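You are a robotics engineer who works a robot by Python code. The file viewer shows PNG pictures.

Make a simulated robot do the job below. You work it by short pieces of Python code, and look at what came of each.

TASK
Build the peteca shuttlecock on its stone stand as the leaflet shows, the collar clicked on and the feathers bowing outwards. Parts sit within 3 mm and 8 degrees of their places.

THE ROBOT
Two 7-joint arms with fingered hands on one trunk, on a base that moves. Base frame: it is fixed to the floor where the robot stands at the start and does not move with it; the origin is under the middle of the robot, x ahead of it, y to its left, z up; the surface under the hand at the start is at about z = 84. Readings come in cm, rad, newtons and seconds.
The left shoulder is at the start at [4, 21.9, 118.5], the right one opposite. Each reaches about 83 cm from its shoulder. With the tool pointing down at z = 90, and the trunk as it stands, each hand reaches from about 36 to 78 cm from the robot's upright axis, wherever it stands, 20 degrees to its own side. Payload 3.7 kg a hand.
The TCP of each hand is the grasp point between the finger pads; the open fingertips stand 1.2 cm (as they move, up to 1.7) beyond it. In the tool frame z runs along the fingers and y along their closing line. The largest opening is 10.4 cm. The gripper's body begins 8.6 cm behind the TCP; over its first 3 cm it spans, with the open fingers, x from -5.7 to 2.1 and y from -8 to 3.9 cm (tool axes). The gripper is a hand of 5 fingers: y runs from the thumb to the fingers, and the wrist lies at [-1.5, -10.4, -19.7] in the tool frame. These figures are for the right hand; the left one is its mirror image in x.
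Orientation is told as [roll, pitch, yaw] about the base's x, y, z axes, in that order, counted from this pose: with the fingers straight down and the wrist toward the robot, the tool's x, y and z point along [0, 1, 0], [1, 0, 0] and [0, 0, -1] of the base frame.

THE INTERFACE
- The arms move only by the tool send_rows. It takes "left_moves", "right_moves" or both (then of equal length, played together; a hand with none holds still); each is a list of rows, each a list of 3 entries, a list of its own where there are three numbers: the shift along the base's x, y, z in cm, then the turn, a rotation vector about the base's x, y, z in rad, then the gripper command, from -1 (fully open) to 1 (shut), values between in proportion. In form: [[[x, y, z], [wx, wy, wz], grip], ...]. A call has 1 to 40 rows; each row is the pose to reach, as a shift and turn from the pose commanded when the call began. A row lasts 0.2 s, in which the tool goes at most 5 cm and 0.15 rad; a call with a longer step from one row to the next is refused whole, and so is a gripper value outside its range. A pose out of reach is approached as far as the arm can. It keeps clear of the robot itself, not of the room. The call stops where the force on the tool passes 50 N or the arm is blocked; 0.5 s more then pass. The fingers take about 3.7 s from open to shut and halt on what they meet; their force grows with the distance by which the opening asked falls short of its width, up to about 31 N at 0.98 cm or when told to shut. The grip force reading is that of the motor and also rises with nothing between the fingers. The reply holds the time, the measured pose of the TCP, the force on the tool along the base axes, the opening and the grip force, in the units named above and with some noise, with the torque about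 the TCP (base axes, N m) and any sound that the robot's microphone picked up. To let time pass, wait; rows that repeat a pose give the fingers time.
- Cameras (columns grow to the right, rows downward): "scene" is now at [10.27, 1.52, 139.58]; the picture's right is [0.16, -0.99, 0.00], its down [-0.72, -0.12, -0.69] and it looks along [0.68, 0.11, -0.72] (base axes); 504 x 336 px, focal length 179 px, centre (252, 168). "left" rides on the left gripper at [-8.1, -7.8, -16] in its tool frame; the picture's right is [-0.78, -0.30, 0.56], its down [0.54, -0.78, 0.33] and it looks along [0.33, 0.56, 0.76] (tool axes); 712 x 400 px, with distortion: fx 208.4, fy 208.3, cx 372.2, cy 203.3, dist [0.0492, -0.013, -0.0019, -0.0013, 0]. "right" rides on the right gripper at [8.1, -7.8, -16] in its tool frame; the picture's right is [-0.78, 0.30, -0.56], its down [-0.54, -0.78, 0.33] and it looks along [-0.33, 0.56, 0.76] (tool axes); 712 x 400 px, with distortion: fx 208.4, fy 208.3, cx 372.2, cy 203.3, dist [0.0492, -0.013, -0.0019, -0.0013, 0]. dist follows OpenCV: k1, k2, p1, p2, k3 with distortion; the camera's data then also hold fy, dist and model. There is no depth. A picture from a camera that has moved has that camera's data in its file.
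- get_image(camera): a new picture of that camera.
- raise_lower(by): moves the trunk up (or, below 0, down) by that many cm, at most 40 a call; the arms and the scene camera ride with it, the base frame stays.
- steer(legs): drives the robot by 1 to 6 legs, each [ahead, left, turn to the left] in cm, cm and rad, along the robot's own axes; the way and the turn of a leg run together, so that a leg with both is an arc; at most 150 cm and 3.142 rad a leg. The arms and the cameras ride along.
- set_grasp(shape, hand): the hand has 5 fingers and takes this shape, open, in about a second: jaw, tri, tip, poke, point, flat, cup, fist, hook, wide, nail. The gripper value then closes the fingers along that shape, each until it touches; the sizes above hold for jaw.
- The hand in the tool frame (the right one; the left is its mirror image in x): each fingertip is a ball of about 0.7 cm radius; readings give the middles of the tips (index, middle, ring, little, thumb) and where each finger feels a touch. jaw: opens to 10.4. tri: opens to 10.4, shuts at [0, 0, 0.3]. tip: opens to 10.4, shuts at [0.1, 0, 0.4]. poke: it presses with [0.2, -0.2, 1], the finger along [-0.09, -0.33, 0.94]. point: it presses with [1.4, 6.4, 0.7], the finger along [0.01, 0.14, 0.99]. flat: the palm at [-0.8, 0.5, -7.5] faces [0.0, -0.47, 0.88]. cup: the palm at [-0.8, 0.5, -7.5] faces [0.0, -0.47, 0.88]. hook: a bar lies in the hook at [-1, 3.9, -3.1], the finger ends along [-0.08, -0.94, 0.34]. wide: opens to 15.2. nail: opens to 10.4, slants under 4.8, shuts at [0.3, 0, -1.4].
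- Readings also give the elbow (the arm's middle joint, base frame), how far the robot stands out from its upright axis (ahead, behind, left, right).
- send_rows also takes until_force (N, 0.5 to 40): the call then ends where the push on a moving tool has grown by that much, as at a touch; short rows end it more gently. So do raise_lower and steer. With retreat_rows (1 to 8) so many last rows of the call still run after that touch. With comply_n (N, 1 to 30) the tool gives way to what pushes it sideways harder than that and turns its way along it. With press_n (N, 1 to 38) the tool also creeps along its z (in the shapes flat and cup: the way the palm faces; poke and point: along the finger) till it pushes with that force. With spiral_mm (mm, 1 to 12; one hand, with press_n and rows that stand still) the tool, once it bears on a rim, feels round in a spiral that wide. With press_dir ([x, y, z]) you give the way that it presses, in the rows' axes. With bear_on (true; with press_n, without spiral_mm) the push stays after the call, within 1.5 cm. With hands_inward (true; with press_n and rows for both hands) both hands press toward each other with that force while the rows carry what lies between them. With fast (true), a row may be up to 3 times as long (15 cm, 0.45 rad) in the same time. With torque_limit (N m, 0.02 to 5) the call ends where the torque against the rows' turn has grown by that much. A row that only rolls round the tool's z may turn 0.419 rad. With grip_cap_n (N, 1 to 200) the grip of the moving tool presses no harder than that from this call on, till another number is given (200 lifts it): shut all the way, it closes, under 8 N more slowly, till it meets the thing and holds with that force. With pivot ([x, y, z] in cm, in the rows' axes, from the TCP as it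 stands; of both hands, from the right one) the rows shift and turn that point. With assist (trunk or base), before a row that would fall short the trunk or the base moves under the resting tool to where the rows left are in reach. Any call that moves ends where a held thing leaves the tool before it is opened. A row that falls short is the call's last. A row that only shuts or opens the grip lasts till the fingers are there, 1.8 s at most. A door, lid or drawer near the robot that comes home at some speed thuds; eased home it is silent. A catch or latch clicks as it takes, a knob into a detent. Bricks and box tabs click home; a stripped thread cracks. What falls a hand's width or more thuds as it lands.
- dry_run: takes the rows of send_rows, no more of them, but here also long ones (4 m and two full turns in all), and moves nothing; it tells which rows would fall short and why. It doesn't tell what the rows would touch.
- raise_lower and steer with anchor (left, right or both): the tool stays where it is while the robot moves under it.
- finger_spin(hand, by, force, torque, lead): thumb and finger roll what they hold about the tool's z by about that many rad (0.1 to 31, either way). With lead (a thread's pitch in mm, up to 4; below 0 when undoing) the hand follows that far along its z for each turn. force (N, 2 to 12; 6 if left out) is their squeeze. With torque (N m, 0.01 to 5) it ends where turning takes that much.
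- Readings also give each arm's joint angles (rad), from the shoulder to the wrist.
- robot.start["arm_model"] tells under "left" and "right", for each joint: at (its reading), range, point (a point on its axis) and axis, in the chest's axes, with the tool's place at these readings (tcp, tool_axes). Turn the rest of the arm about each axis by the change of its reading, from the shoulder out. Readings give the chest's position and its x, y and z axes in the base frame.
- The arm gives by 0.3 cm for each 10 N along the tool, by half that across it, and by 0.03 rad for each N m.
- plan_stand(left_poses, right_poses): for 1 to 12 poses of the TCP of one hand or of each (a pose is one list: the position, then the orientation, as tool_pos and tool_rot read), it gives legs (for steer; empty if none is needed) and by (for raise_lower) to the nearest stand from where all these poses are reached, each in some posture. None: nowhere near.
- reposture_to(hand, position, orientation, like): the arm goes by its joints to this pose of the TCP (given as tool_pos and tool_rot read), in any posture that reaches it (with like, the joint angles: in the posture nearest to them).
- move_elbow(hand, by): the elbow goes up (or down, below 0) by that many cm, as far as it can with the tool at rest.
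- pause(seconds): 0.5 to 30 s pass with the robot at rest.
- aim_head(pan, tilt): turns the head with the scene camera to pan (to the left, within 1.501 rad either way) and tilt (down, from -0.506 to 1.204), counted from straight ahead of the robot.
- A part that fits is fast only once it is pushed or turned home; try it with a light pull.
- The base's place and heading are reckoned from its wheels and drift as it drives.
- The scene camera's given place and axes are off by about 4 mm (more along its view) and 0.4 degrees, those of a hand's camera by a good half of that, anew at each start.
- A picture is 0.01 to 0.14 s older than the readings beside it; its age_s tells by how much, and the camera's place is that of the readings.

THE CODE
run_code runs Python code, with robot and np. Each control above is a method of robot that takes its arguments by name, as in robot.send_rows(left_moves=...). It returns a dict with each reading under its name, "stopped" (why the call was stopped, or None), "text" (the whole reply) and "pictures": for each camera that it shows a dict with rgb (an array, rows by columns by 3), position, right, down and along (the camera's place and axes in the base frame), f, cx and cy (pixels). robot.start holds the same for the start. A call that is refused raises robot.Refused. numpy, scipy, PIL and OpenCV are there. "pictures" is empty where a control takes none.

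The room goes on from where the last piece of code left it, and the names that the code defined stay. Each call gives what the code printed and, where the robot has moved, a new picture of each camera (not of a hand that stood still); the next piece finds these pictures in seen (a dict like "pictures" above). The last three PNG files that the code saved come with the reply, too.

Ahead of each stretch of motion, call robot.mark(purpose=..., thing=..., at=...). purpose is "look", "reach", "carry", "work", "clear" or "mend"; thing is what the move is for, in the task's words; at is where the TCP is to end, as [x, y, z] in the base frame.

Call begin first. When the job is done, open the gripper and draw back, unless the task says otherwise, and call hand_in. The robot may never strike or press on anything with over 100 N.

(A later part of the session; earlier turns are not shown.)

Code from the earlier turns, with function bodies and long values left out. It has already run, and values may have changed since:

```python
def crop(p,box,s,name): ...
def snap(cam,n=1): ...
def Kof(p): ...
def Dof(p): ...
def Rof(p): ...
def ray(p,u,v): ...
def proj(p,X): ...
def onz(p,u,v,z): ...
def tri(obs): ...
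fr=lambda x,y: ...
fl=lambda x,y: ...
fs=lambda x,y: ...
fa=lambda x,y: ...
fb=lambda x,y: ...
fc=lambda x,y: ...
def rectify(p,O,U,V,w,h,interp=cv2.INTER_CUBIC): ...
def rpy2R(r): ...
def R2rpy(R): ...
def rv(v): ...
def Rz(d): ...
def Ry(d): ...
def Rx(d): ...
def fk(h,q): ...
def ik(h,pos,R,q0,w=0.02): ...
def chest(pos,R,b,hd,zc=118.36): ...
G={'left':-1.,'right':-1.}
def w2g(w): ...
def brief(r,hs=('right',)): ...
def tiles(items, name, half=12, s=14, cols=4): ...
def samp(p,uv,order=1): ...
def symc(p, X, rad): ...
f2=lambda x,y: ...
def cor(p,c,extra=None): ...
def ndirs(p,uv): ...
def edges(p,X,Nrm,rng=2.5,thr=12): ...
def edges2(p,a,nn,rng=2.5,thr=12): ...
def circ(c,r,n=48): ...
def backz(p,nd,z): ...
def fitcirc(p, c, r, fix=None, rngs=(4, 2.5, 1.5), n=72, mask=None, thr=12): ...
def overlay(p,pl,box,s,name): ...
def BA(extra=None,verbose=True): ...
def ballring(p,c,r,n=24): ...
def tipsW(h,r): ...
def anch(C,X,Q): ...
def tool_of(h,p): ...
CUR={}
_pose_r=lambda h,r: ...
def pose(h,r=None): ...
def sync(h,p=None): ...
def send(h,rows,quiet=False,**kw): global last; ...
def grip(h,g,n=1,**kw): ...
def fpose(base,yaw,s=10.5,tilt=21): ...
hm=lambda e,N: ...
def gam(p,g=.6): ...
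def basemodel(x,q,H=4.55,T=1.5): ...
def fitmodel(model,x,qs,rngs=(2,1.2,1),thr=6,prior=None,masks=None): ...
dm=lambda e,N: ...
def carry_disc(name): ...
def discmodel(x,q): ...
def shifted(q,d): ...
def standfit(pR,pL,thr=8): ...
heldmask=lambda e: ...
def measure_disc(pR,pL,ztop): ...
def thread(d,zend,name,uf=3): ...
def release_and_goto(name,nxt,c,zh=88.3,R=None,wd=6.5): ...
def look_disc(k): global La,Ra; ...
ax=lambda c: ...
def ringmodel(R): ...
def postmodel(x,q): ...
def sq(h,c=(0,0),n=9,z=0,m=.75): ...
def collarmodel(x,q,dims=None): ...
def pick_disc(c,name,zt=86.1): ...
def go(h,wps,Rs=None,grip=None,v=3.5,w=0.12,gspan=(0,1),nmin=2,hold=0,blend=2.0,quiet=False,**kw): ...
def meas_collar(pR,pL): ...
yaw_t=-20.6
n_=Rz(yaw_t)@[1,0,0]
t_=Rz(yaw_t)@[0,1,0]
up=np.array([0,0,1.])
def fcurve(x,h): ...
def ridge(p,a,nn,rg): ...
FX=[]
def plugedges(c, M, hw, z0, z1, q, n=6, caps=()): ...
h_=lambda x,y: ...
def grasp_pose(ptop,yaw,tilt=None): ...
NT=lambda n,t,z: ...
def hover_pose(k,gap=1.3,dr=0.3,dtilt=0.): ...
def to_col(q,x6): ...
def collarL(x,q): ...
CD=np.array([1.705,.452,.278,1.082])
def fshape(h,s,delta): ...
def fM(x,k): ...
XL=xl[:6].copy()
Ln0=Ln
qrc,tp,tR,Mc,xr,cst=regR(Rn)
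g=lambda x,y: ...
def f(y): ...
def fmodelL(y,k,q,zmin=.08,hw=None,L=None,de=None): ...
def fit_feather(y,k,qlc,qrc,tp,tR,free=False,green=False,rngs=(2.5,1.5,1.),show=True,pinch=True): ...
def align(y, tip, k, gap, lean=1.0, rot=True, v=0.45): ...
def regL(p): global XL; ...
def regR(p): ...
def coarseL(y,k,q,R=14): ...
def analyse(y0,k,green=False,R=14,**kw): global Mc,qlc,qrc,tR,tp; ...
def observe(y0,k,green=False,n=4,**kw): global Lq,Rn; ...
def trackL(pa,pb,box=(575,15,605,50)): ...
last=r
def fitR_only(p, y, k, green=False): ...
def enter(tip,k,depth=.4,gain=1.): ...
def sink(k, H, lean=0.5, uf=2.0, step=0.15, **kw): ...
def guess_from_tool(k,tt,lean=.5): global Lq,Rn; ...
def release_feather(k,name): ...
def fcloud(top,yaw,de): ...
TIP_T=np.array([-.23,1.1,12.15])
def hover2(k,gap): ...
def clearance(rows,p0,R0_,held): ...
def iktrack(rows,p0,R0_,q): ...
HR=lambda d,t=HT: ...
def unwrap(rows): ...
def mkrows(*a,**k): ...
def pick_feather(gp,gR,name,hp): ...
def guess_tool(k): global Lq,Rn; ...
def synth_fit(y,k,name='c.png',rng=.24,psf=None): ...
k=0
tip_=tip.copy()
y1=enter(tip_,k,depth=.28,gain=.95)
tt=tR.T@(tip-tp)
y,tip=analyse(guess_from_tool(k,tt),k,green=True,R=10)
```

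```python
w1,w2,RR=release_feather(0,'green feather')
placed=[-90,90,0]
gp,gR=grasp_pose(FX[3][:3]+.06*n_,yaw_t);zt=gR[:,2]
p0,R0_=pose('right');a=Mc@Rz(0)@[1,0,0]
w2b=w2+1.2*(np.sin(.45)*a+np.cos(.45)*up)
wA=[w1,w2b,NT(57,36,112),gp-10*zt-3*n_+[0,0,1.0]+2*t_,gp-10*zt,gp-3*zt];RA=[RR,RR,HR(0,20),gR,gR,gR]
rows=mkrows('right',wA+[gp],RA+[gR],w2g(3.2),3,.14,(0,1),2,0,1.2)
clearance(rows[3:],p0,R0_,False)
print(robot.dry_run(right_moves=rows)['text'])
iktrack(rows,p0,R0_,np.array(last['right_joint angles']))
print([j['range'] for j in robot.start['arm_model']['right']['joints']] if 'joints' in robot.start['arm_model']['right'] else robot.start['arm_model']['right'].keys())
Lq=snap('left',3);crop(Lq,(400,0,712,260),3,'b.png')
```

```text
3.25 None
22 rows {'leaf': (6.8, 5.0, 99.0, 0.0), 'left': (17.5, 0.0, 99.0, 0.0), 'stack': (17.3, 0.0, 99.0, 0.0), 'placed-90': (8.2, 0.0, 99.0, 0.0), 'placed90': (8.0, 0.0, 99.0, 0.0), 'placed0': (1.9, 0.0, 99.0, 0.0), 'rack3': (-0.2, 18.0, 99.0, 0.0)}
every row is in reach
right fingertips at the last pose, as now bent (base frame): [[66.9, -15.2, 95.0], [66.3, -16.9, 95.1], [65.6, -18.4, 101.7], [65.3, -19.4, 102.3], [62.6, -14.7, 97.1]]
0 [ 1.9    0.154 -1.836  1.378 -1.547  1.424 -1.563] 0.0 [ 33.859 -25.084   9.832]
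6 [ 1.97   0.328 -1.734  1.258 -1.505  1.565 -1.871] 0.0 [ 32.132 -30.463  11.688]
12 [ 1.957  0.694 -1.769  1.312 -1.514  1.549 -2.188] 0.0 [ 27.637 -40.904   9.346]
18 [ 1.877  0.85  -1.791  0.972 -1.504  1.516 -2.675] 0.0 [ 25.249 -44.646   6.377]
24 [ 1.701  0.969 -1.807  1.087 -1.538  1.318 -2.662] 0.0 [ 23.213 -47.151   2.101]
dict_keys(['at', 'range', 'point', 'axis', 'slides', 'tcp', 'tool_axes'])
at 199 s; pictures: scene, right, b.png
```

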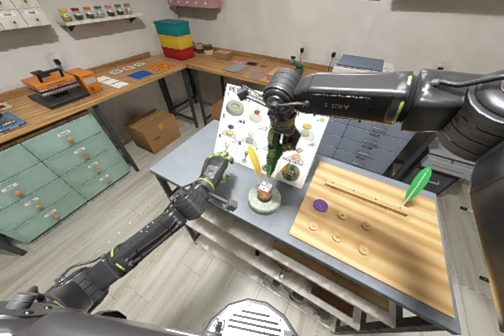

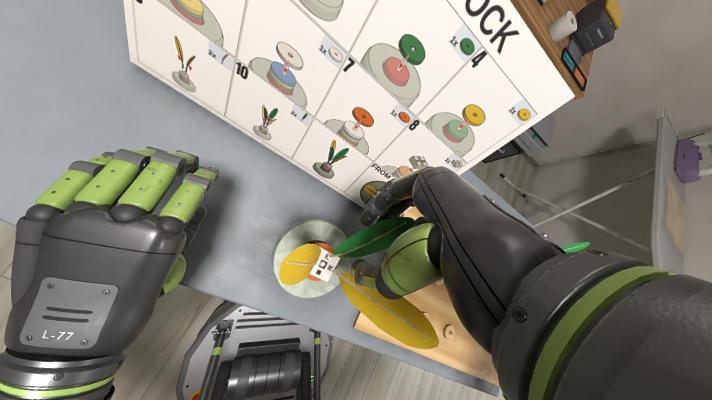

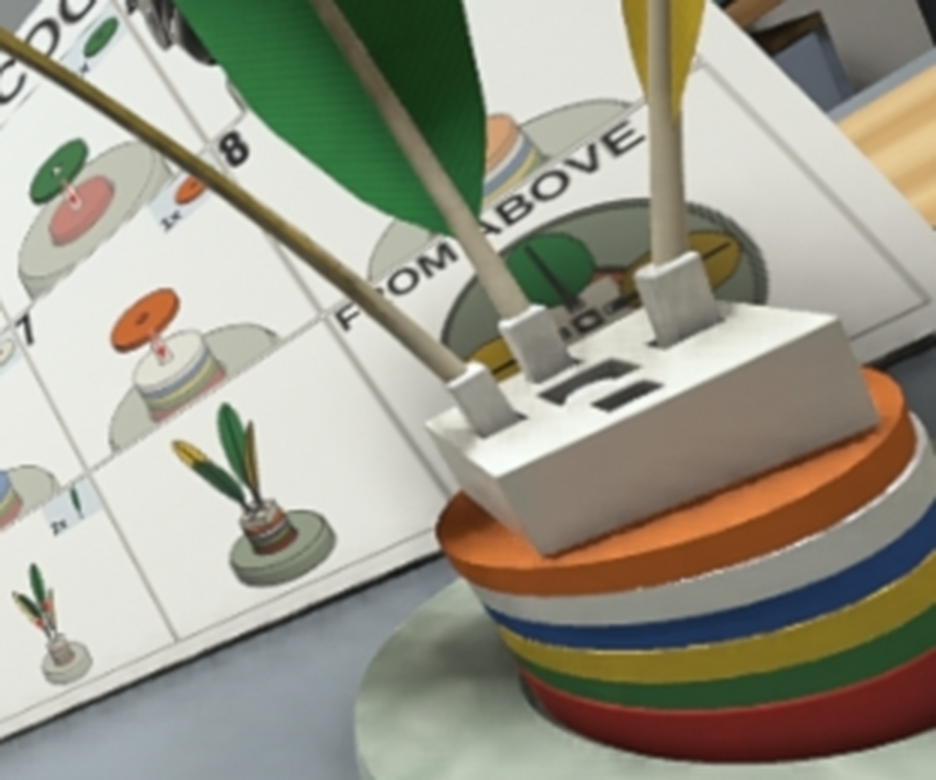

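```python
r=go('right',[w1,w2b],[RR,RR],w2g(3.2),v=2.2,blend=.8,quiet=True);assert not r['stopped'];print(r.get('right_touch'))
robot.mark(purpose='reach',thing='green feather',at=list(map(float,gp)))
r=go('right',wA[2:],RA[2:],w2g(3.2),v=3.,w=.14,blend=1.2)
Rj=snap('right',3);sync('right',Rj);print(CUR['right'][0]-(gp-3*zt))
overlay(Rj,[proj(cor(Rj,'right'),fcurve(FX[3],np.arange(0,13.6,.5)))],(230,120,490,340),4,'a.png')
Lq=snap('left',3);crop(Lq,(400,0,712,260),3,'b.png')
```

```text
None
clock: 205.9
right_tool_pos: [66.12, -15.76, 99.03]
right_tool_rot: [-0.001, 0.447, -0.366]
right_ft_force: [0.2, -0.1, 0.3]
right_torque: [-0.03, 0.0, -0.04]
right_width: 3.26
right_grasp_force: 0.1
right_fingertips: [[0.89, 2.27, 0.38], [-0.96, 2.26, 0.42], [-2.53, -0.69, -5.65], [-3.59, -0.91, -6.21], [-0.07, -2.43, 0.33]]
right_joint angles: [1.768, 0.93, -1.843, 1.014, -1.497, 1.358, -2.702]
right joints allow a turn about the tool's z of: [1.222, -0.175]
[ 0.035  0.122 -0.083]
at 206 s; pictures: scene, right, a.png, b.png
```

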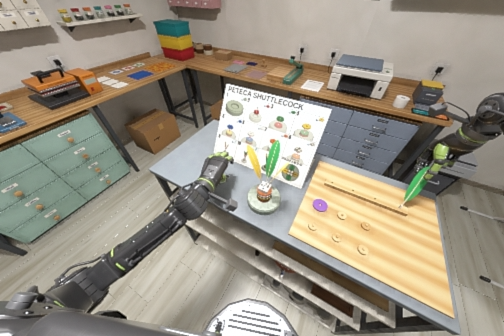

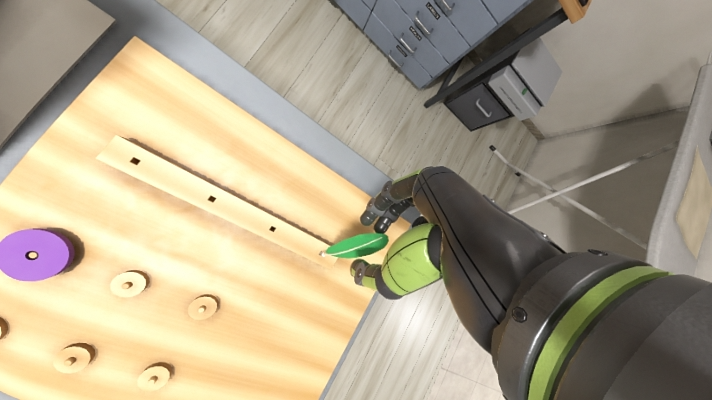

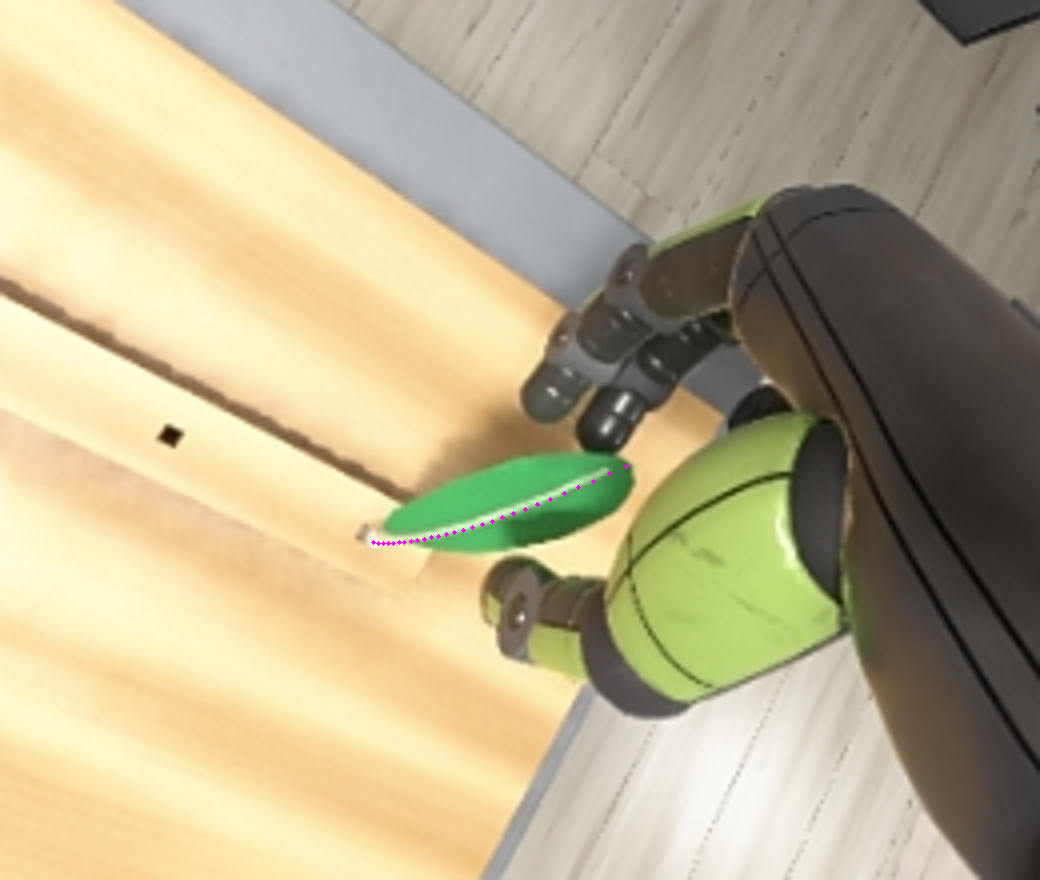

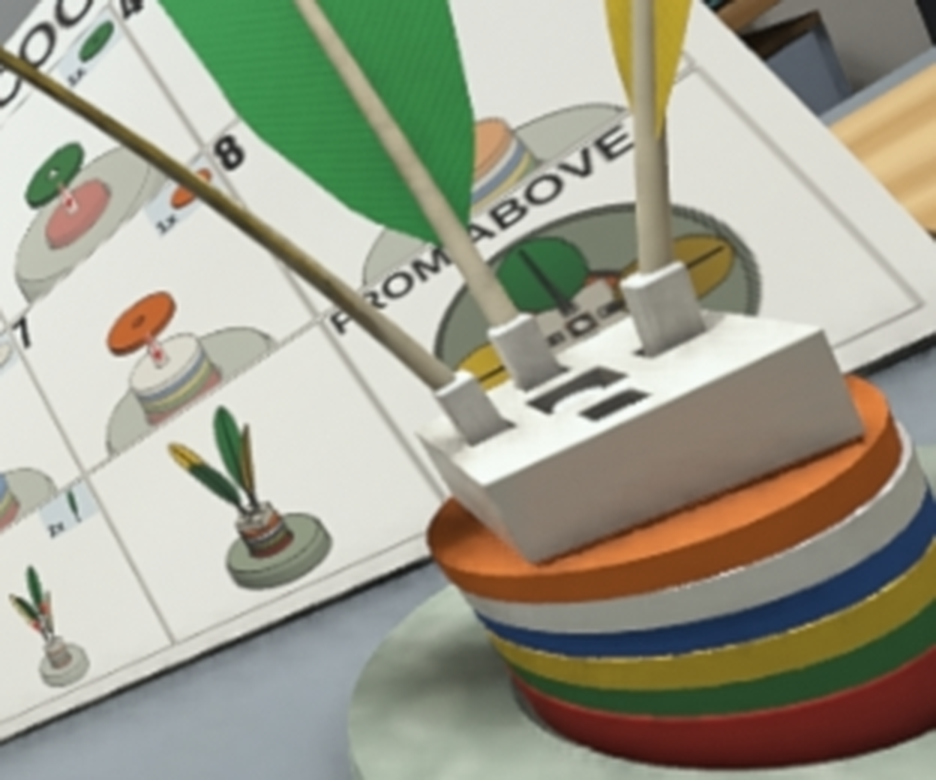

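```python
k=180;inrack=[]
gp,gR=grasp_pose(FX[3][:3]+.10*n_,yaw_t)
hp,hR=hover2(-180,.9);print(hp,hp@n_,hp@t_,hp+hR@TIP_T)
wB=[NT(57,18,104.5),NT(43,33,106.5),NT(36.8,44,106.5),NT(37.2,49.6,106.3),hp+[0,0,.6],hp];RB=[HR(-55,22),HR(-135),hR,hR,hR,hR]
sv=CUR['right'];CUR['right']=(gp+[0,0,3],gR)
rows=mkrows('right',wB,RB,1.,2.6,.14,(0,1),2,0,1.2)
clearance(rows,gp+[0,0,3],gR,True)
iktrack(rows,gp+[0,0,3],gR,np.array(last['right_joint angles']))
CUR['right']=sv
rows=mkrows('right',[gp+[0,0,3]]+wB+[hp-[0,0,2.8]],[gR]+RB+[hR],1.,2.6,.14,(0,1),2,0,1.2)
print(len(rows),robot.dry_run(right_moves=rows)['text'])
```

```text
[ 54.919  33.026 105.259] 39.78713088382857 50.23746639563583 [57.47  32.289 93.35 ]
28 rows {'leaf': (18.3, 9.0, 14.1, 14.0), 'left': (5.9, 25.0, 9.2, 25.0), 'stack': (11.6, 27.0, 1.6, 27.0), 'placed-90': (2.5, 22.0, 1.6, 27.0), 'placed90': (3.9, 27.0, 1.6, 27.0), 'placed0': (5.7, 27.0, 2.3, 27.0)}
0 [ 1.815  0.968 -1.887  1.121 -1.504  1.36  -2.595] 0.0 [ 22.882 -47.153   4.15 ]
6 [ 1.974  0.981 -1.907  1.598 -1.599  1.624 -1.381] 0.0 [ 21.689 -47.413   6.96 ]
12 [ 1.983  0.759 -1.843  1.748 -1.318  1.837 -0.188] 0.0 [ 26.271 -42.535   9.309]
18 [ 2.103  0.453 -1.962  1.703 -0.867  1.623  0.801] 0.0 [ 29.415 -34.329  14.276]
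24 [ 2.125  0.112 -2.013  1.467 -0.616  1.348  1.433] 0.0 [ 31.169 -23.877  16.046]
27 [ 2.054  0.011 -2.037  1.248 -0.614  1.409  1.35 ] 0.0 [ 32.273 -20.669  14.028]
30 every row is in reach
right fingertips at the last pose, as now bent (base frame): [[52.6, 32.8, 101.4], [53.2, 34.5, 101.5], [54.8, 35.6, 108.0], [55.2, 36.7, 108.7], [57.1, 32.2, 102.9]]
at 206 s; pictures: scene
```

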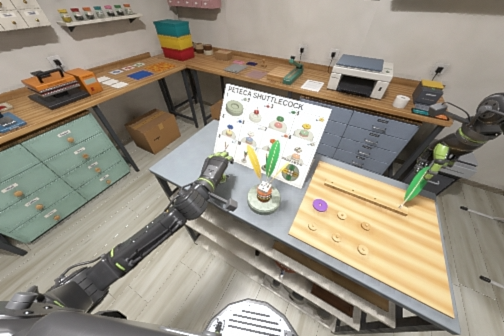

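```python
wB=[NT(56.5,18,104.5),NT(41.5,32.5,106.8),NT(35.5,43.5,107.2),NT(36.8,49.6,106.5),hp+[0,0,.6],hp]
sv=CUR['right'];CUR['right']=(gp+[0,0,3],gR)
rows=mkrows('right',wB,RB,1.,2.6,.14,(0,1),2,0,1.2)
clearance(rows,gp+[0,0,3],gR,True)
CUR['right']=sv
pick_feather(gp,gR,'green feather',hp)
r=go('right',wB,RB,v=2.6,w=.14,blend=1.2);assert not r['stopped']
y,tip=analyse(guess_tool(k),k,green=True,R=16)
```

```text
29 rows {'leaf': (18.7, 9.0, 15.2, 14.0), 'left': (5.9, 26.0, 9.1, 25.0), 'stack': (11.6, 28.0, 1.6, 28.0), 'placed-90': (3.5, 28.0, 1.6, 28.0), 'placed90': (3.9, 28.0, 1.6, 28.0), 'placed0': (5.7, 28.0, 2.3, 28.0)}
[[0.85, 0.06, 0.52], [-0.85, 0.07, 0.43], None, None, [-0.04, -0.17, 0.2]] 6.9 [0.22, -0.02, 0.14]
[[0.73, 0.06, 0.45], [-0.94, 0.04, 0.26], None, None, [0.03, -0.16, 0.31]]
clock: 217.6
right_tool_pos: [54.78, 32.74, 105.39]
right_tool_rot: [0.005, 0.308, 2.78]
right_ft_force: [1.1, 0.7, -0.7]
right_torque: [-0.03, 0.02, -0.03]
right_width: 0.0
right_grasp_force: 6.9
right_fingertips: [[0.81, 0.49, 0.3], [-0.88, 0.64, 0.42], [-2.48, -0.52, -6.57], [-3.69, -0.61, -6.96], [-0.05, -0.75, 0.3]]
right_touch: [[0.81, 0.01, 0.38], [-0.8, -0.07, 0.34], -, -, [0.03, -0.15, 0.35]]
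right_joint angles: [1.981, 0.063, -1.895, 1.283, -0.754, 1.464, 1.435]
right joints allow a turn about the tool's z of: [1.571, -4.712]
collar [0.14  0.045 5.105] -20.712499406319814 L [58.711 31.747 92.266] [-21.02   -0.343  -0.383] tcp [-3.525 -0.479 12.748]
coarse [-10.  -4.] 23.8
top [-0.858 -0.142  3.887] tilt/yaw [ 1.346 -0.389  2.984] dims [0.234 2.733 5.509] sd [0.036 0.01  0.013] cost 18.4
tip-socket [ 0.242 -0.078  1.155] pinch in tool [-0.011 -0.242  0.203] tip in tool [-0.438  0.975 11.859]
at 218 s; pictures: scene, right, a.png, b.png
```

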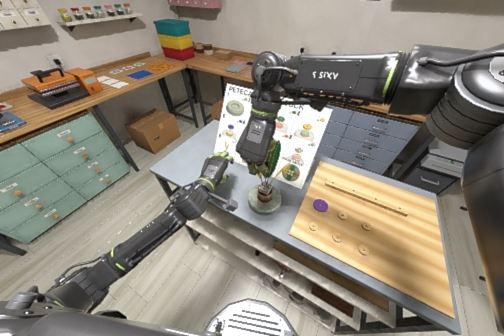

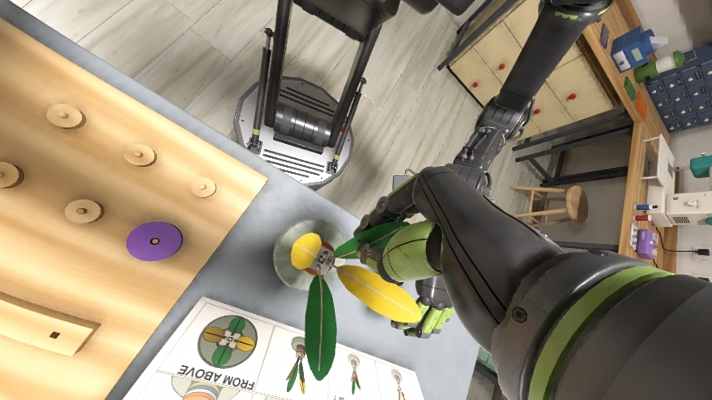

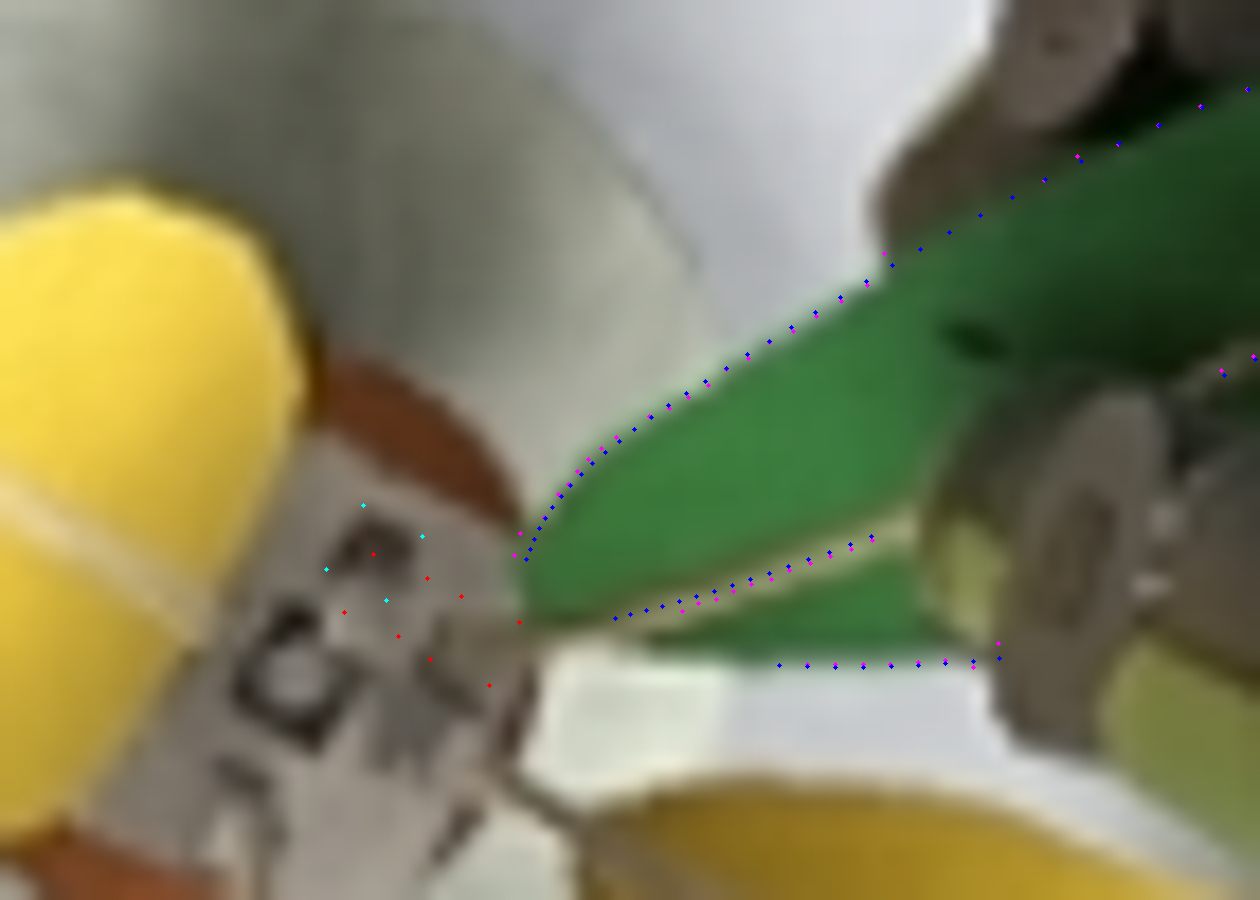

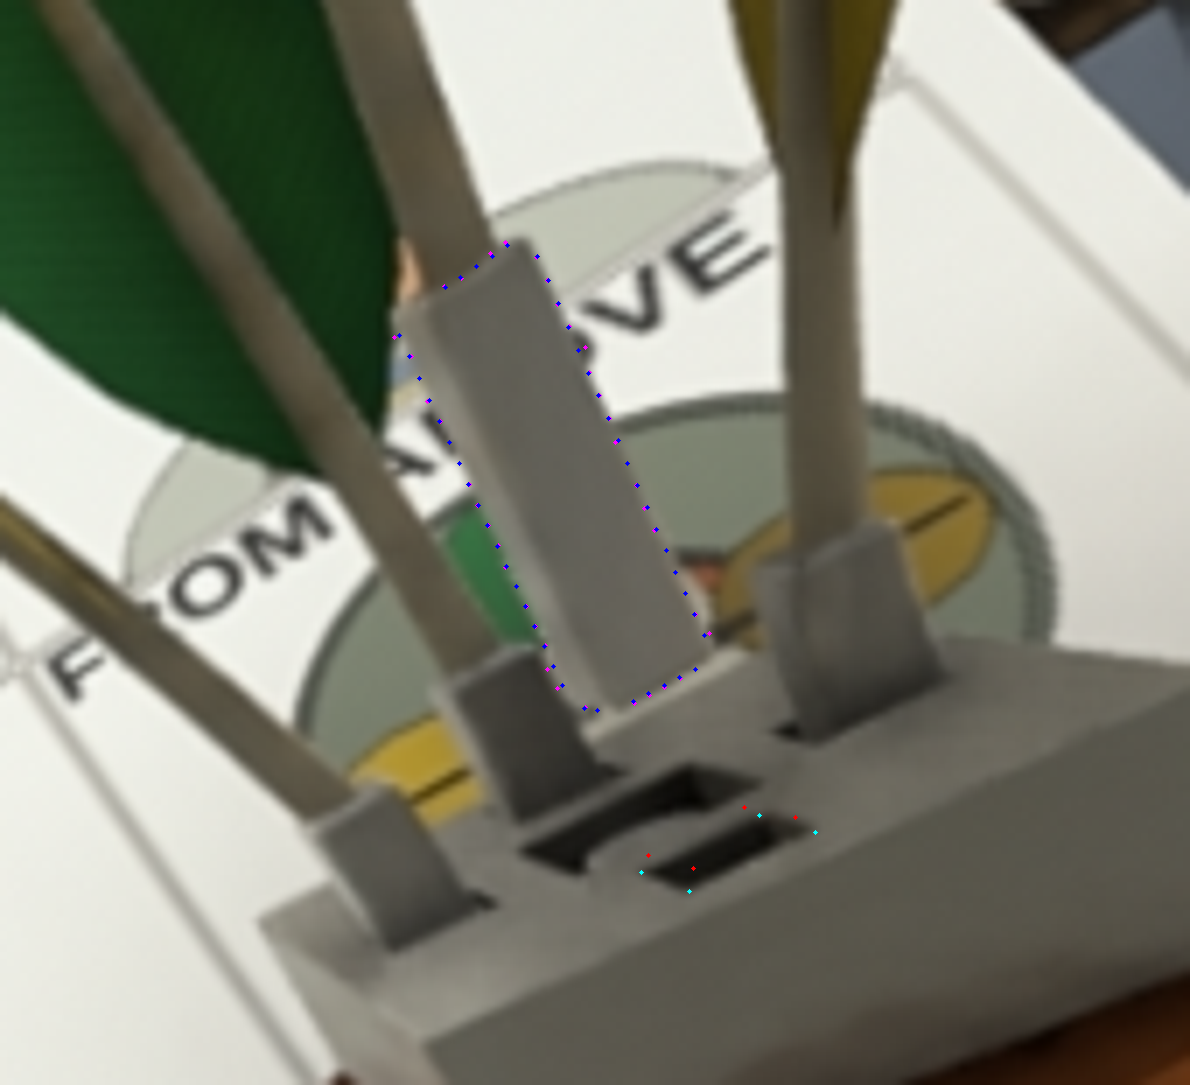

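```python
y_=np.array(y);y_[5]=np.radians(2.0)
y1=align(y_,tip,k,.24,lean=.5)
y,tip=observe(y1,k,green=True,n=6,R=8)
```

```text
collar [0.032 0.242 5.222] -21.63767131451911 L [58.706 31.756 92.268] [-21.033  -0.455  -0.661] tcp [-3.767  0.036 11.768]
coarse [-3.  2.] 21.9
top [-1.064  0.085  2.928] tilt/yaw [-0.323 -0.717  2.219] dims [0.237 2.731 5.517] sd [0.033 0.01  0.015] cost 13.8
tip-socket [0.052 0.069 0.197] pinch in tool [-0.017 -0.233  0.184] tip in tool [-0.378  0.891 11.85 ]
at 219 s; pictures: scene, right, a.png, b.png
```

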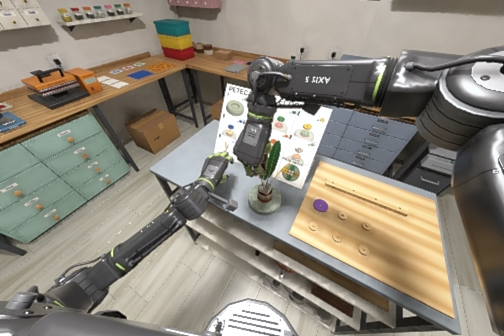

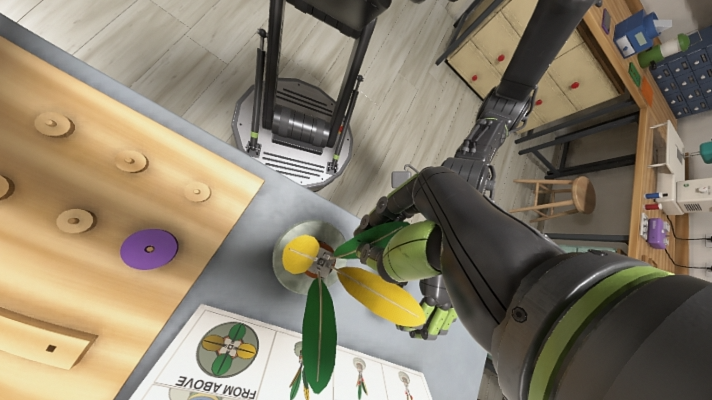

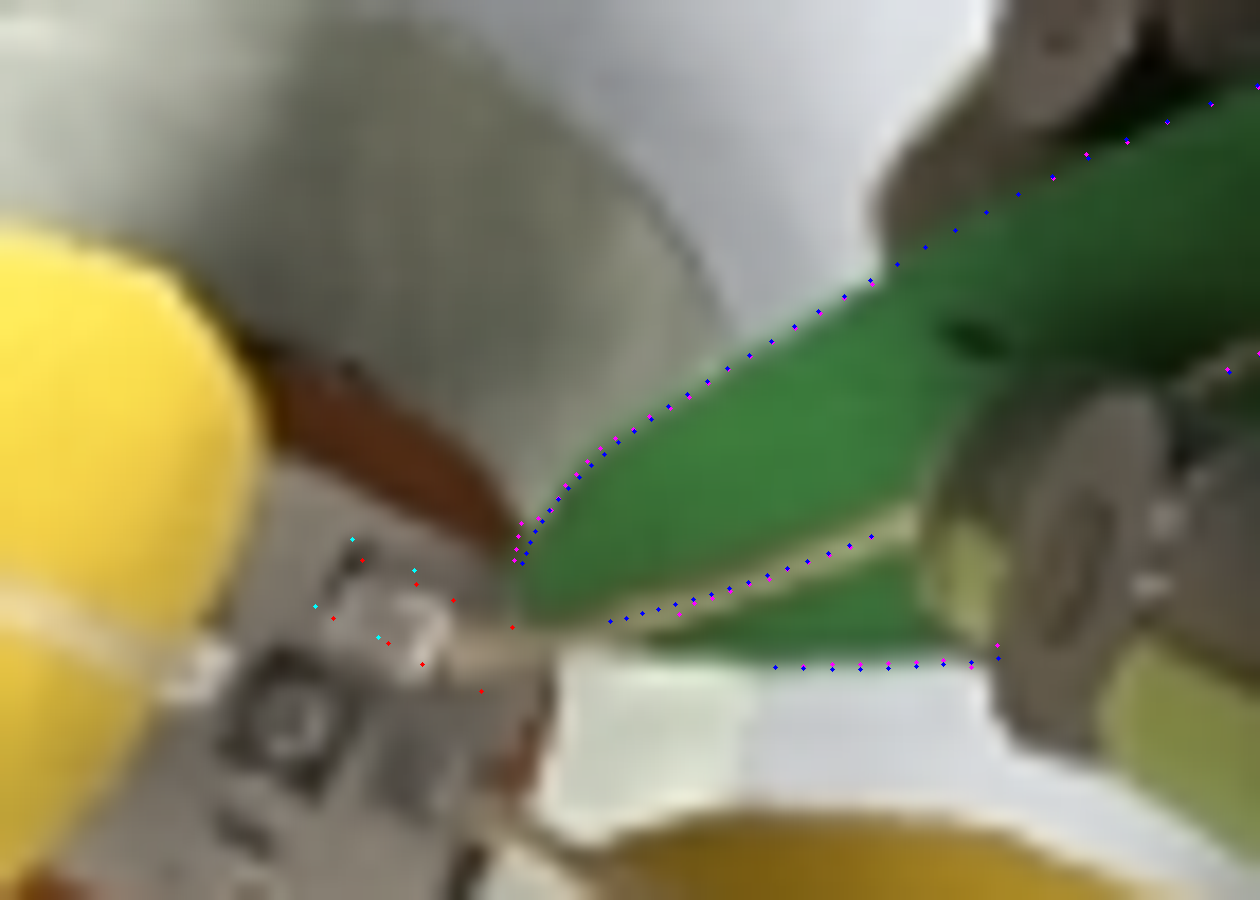

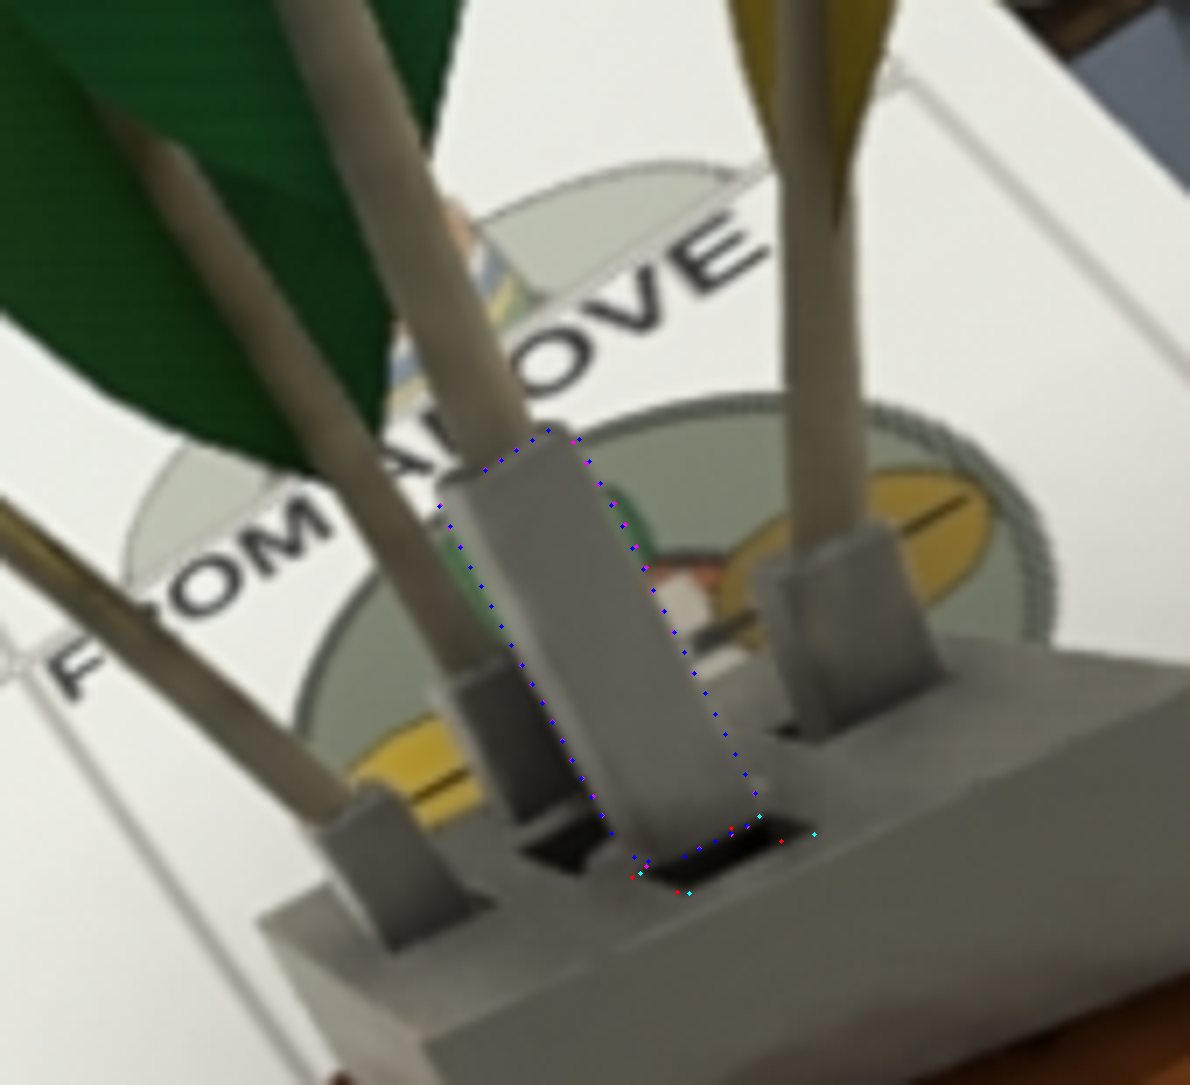

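```python
tip_=tip.copy();tip_[0]+=.008
y1=enter(tip_,k,depth=.28,gain=1.)
y,tip=observe(y1,k,green=True,n=6,R=8)
```

```text
[0.0, 0.3, -0.1] 6.8
collar [0.021 0.253 5.411] -22.21426453201917 L [58.771 31.7   92.231] [-20.448  -0.227  -0.646] tcp [-3.862 -0.149 11.271]
coarse [-1.   1.5] 17.9
top [-1.285  0.075  2.464] tilt/yaw [ 0.338 -0.057  3.328] dims [0.241 2.73  5.513] sd [0.047 0.014 0.016] cost 18.3
tip-socket [-0.2    0.091 -0.266] pinch in tool [-0.041 -0.228  0.12 ] tip in tool [-0.551  1.014 11.767]
at 223 s; pictures: scene, right, a.png, b.png
```

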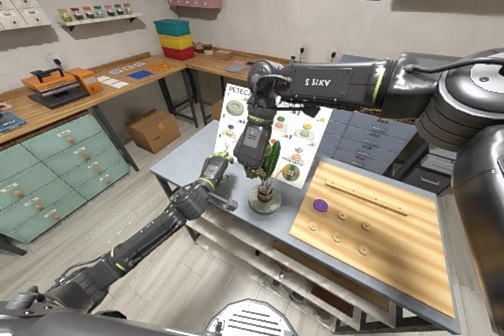

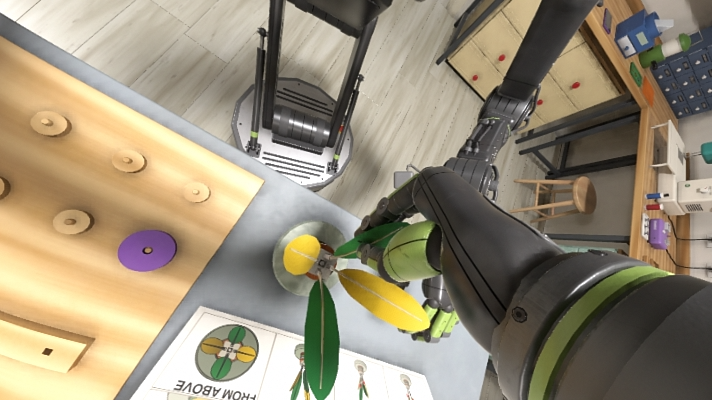

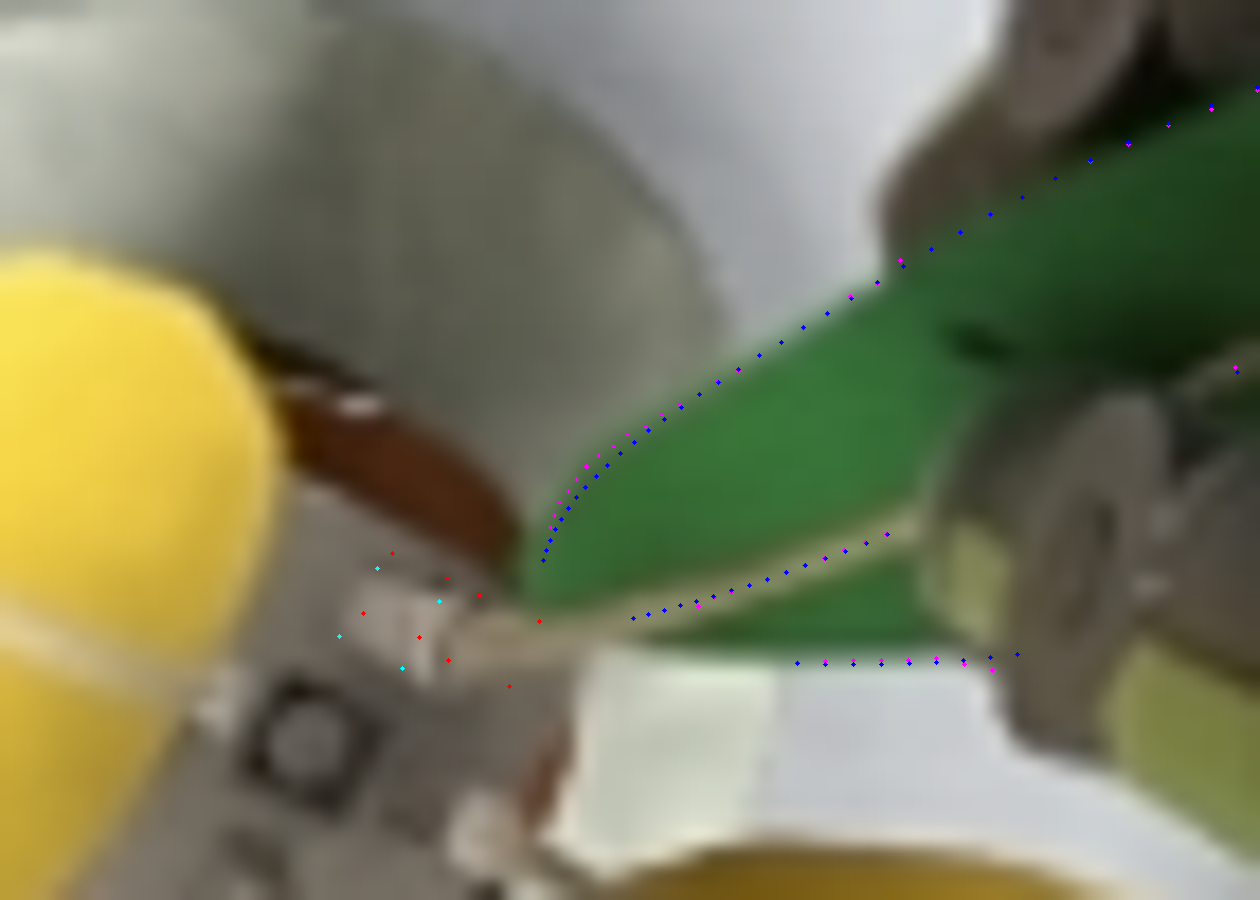

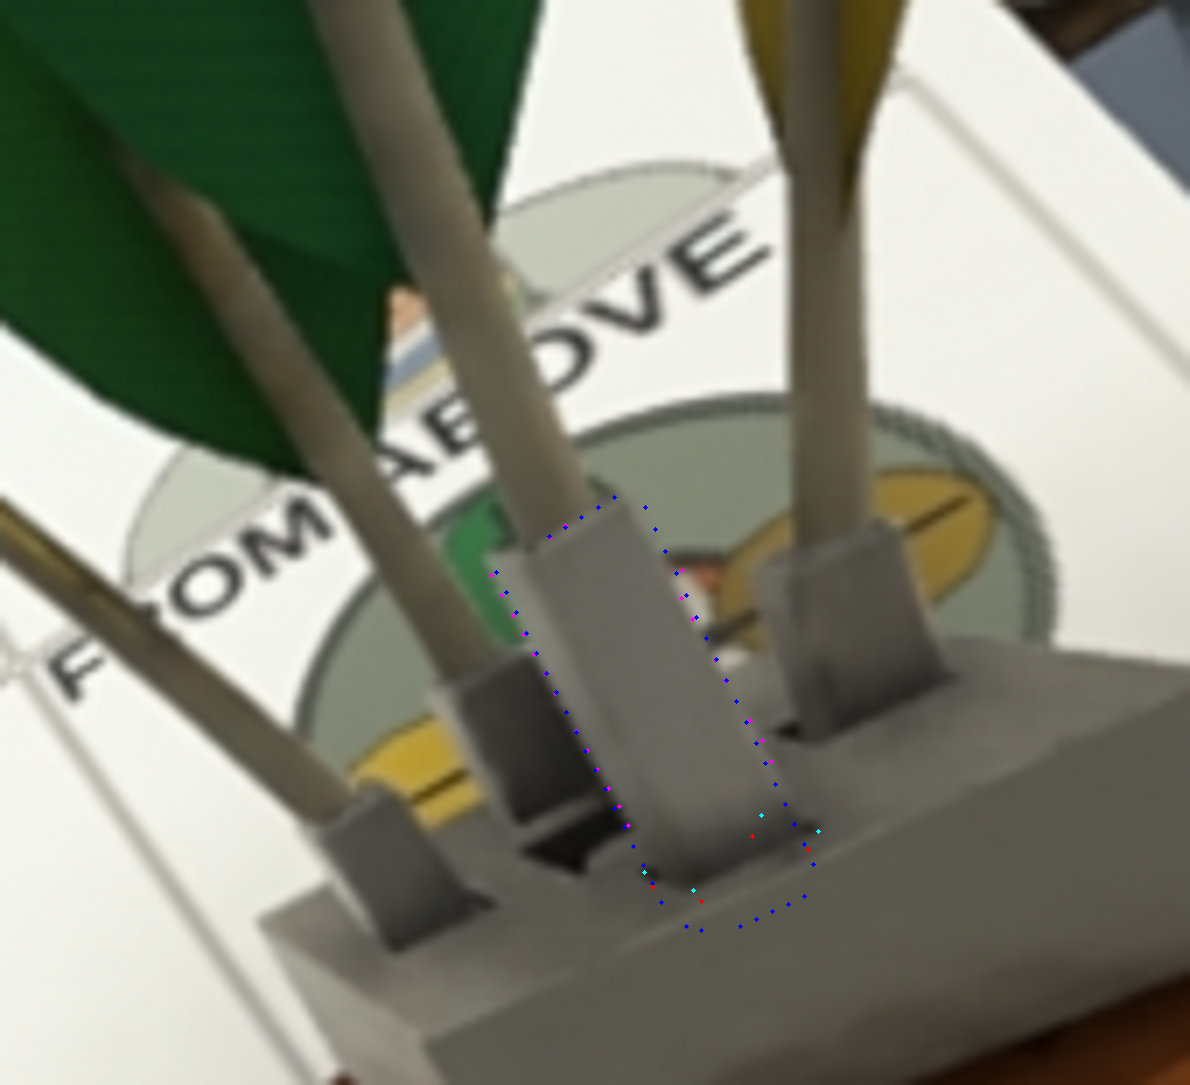

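```python
XL[:]=np.r_[58.69,31.765,92.28,np.radians([-21.06,-.6,-.7])]
tip=np.array([-CD[3],0,-.26]);tt=tR.T@(tip-tp)
robot.mark(purpose='work',thing='green feather',at=list(map(float,pose('right')[0]-[0,0,1.4])))
H=1.55;N=11;d=Mc@[0,.02,0]
r=send('right',[[[float(d[0]*min(1,(i+1)/3)),float(d[1]*min(1,(i+1)/3)),-float(H*(i+1)/N)],[0,0,0],1.] for i in range(N)],until_force=2.)
Lq=snap('left',6);Rn=snap('right',4)
im=(255*(Lq['rgb']/255.)**.6).astype(np.uint8);crop(im,(520,50,712,200),6,'b.png');crop(Rn,(260,200,440,340),6,'a.png')
```

```text
clock: 225.7
right_tool_pos: [54.74, 33.36, 102.61]
right_tool_rot: [0.025, 0.308, 2.753]
right_ft_force: [0.2, 0.5, 1.4]
right_torque: [0.01, 0.0, 0.0]
right_width: 0.0
right_grasp_force: 7.0
right_fingertips: [[0.84, 0.49, 0.36], [-0.84, 0.53, 0.38], [-2.48, -0.34, -6.57], [-3.69, -0.61, -6.96], [-0.05, -0.75, 0.3]]
right_touch: [[0.73, -0.06, 0.44], [-0.9, 0.03, 0.39], -, -, [-0.02, -0.18, 0.29]]
right_joint angles: [1.95, 0.033, -1.943, 1.279, -0.756, 1.412, 1.461]
right joints allow a turn about the tool's z of: [1.396, -4.712]
stopped in row 11 (right hand): the force on the tool changed by as much as was asked; the commanded pose now lies on the row's line, as far along as the tool got
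at 226 s; pictures: scene, right, b.png, a.png
```

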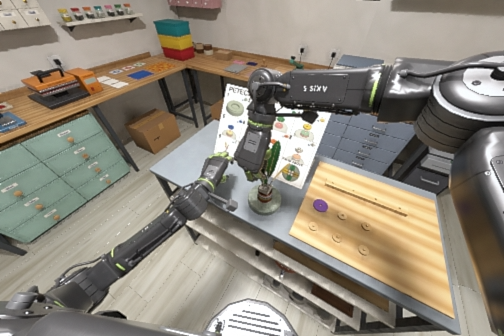

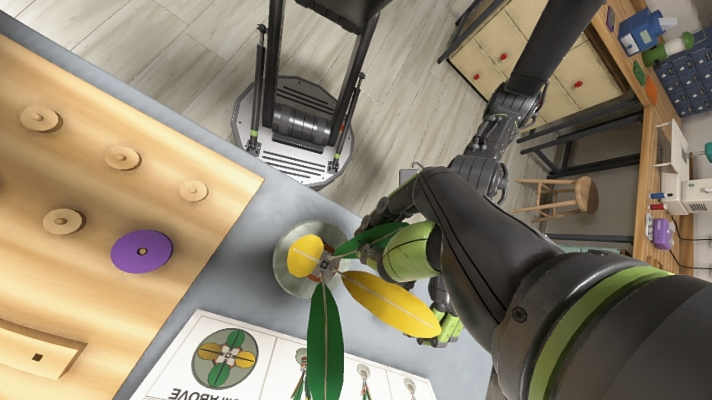

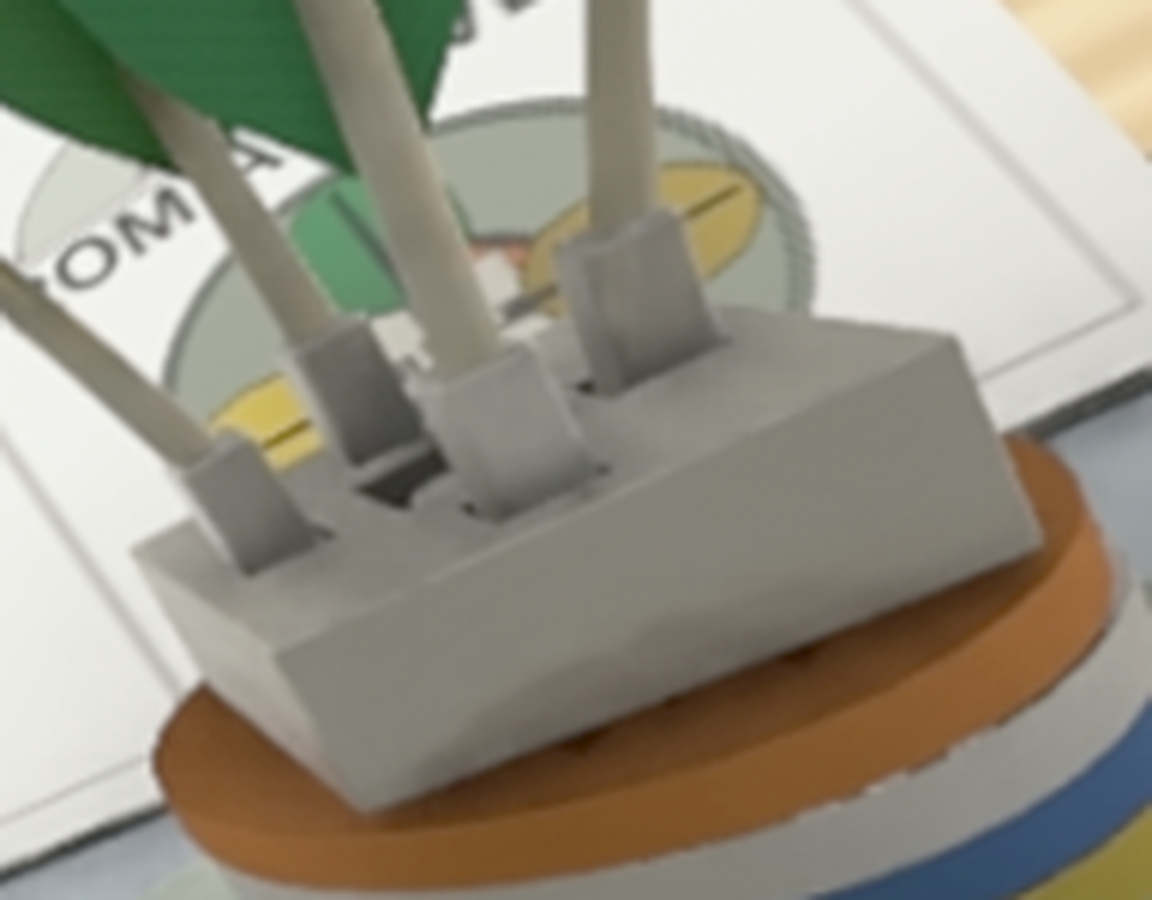

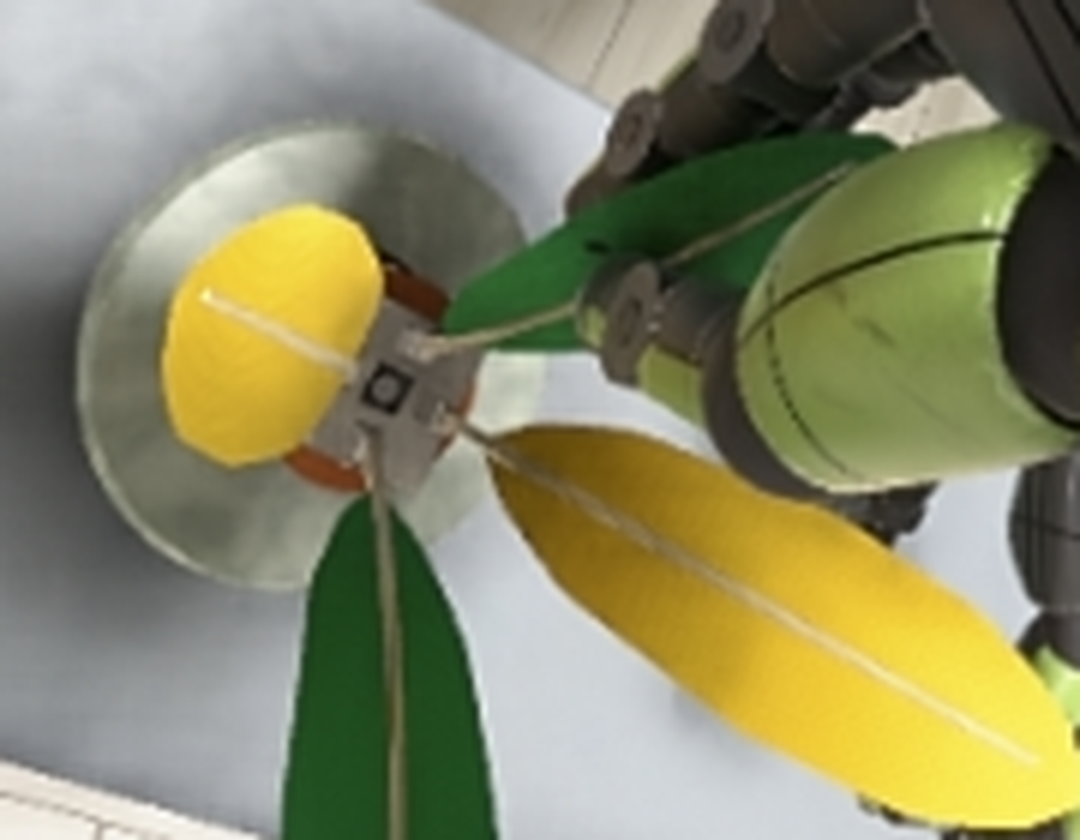

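```python
ql=cor(dict(Lq,**{a:Ln0[a] for a in('position','right','down','along')}),'left');qlc=to_col(ql,XL)[0]
sq=np.array([[1,1,0],[1,-1,0],[-1,-1,0],[-1,1,0]])
tops=[proj(qlc,(sq*.24+[1.14,0,1.19])@Rz(kk).T) for kk in(0,90,180,-90)]
socks=[proj(qlc,(sq*.28+[CD[3],0,0])@Rz(kk).T) for kk in(0,90,180,-90)]
overlay(gam(Lq),[np.vstack(tops),np.vstack(socks)],(530,70,660,170),9,'b.png')
print(robot.start['right_tool_pos'],robot.start['right_tool_rot'],robot.start['left_tool_pos'],robot.start['left_tool_rot'],robot.start['right_joint angles'],robot.start['left_joint angles'],last['left_joint angles'],last['left_elbow'],last['right_elbow'],G)
```

```text
[57.76, -6.34, 114.64] [0.0, 0.002, -0.001] [37.06, 34.81, 109.67] [-0.001, 0.002, 0.002] [1.581, 0.316, -1.04, 1.466, -2.211, 1.759, -2.22] [0.333, 1.45, 0.19, 2.293, 1.401, -1.553, 0.695] [0.197, 0.606, -0.548, 2.063, -0.311, -0.764, 0.918] [21.92, 68.58, 92.98] [44.63, 8.45, 129.95] {'left': 0.23076923076923084, 'right': 1.0}
at 226 s; pictures: b.png
```

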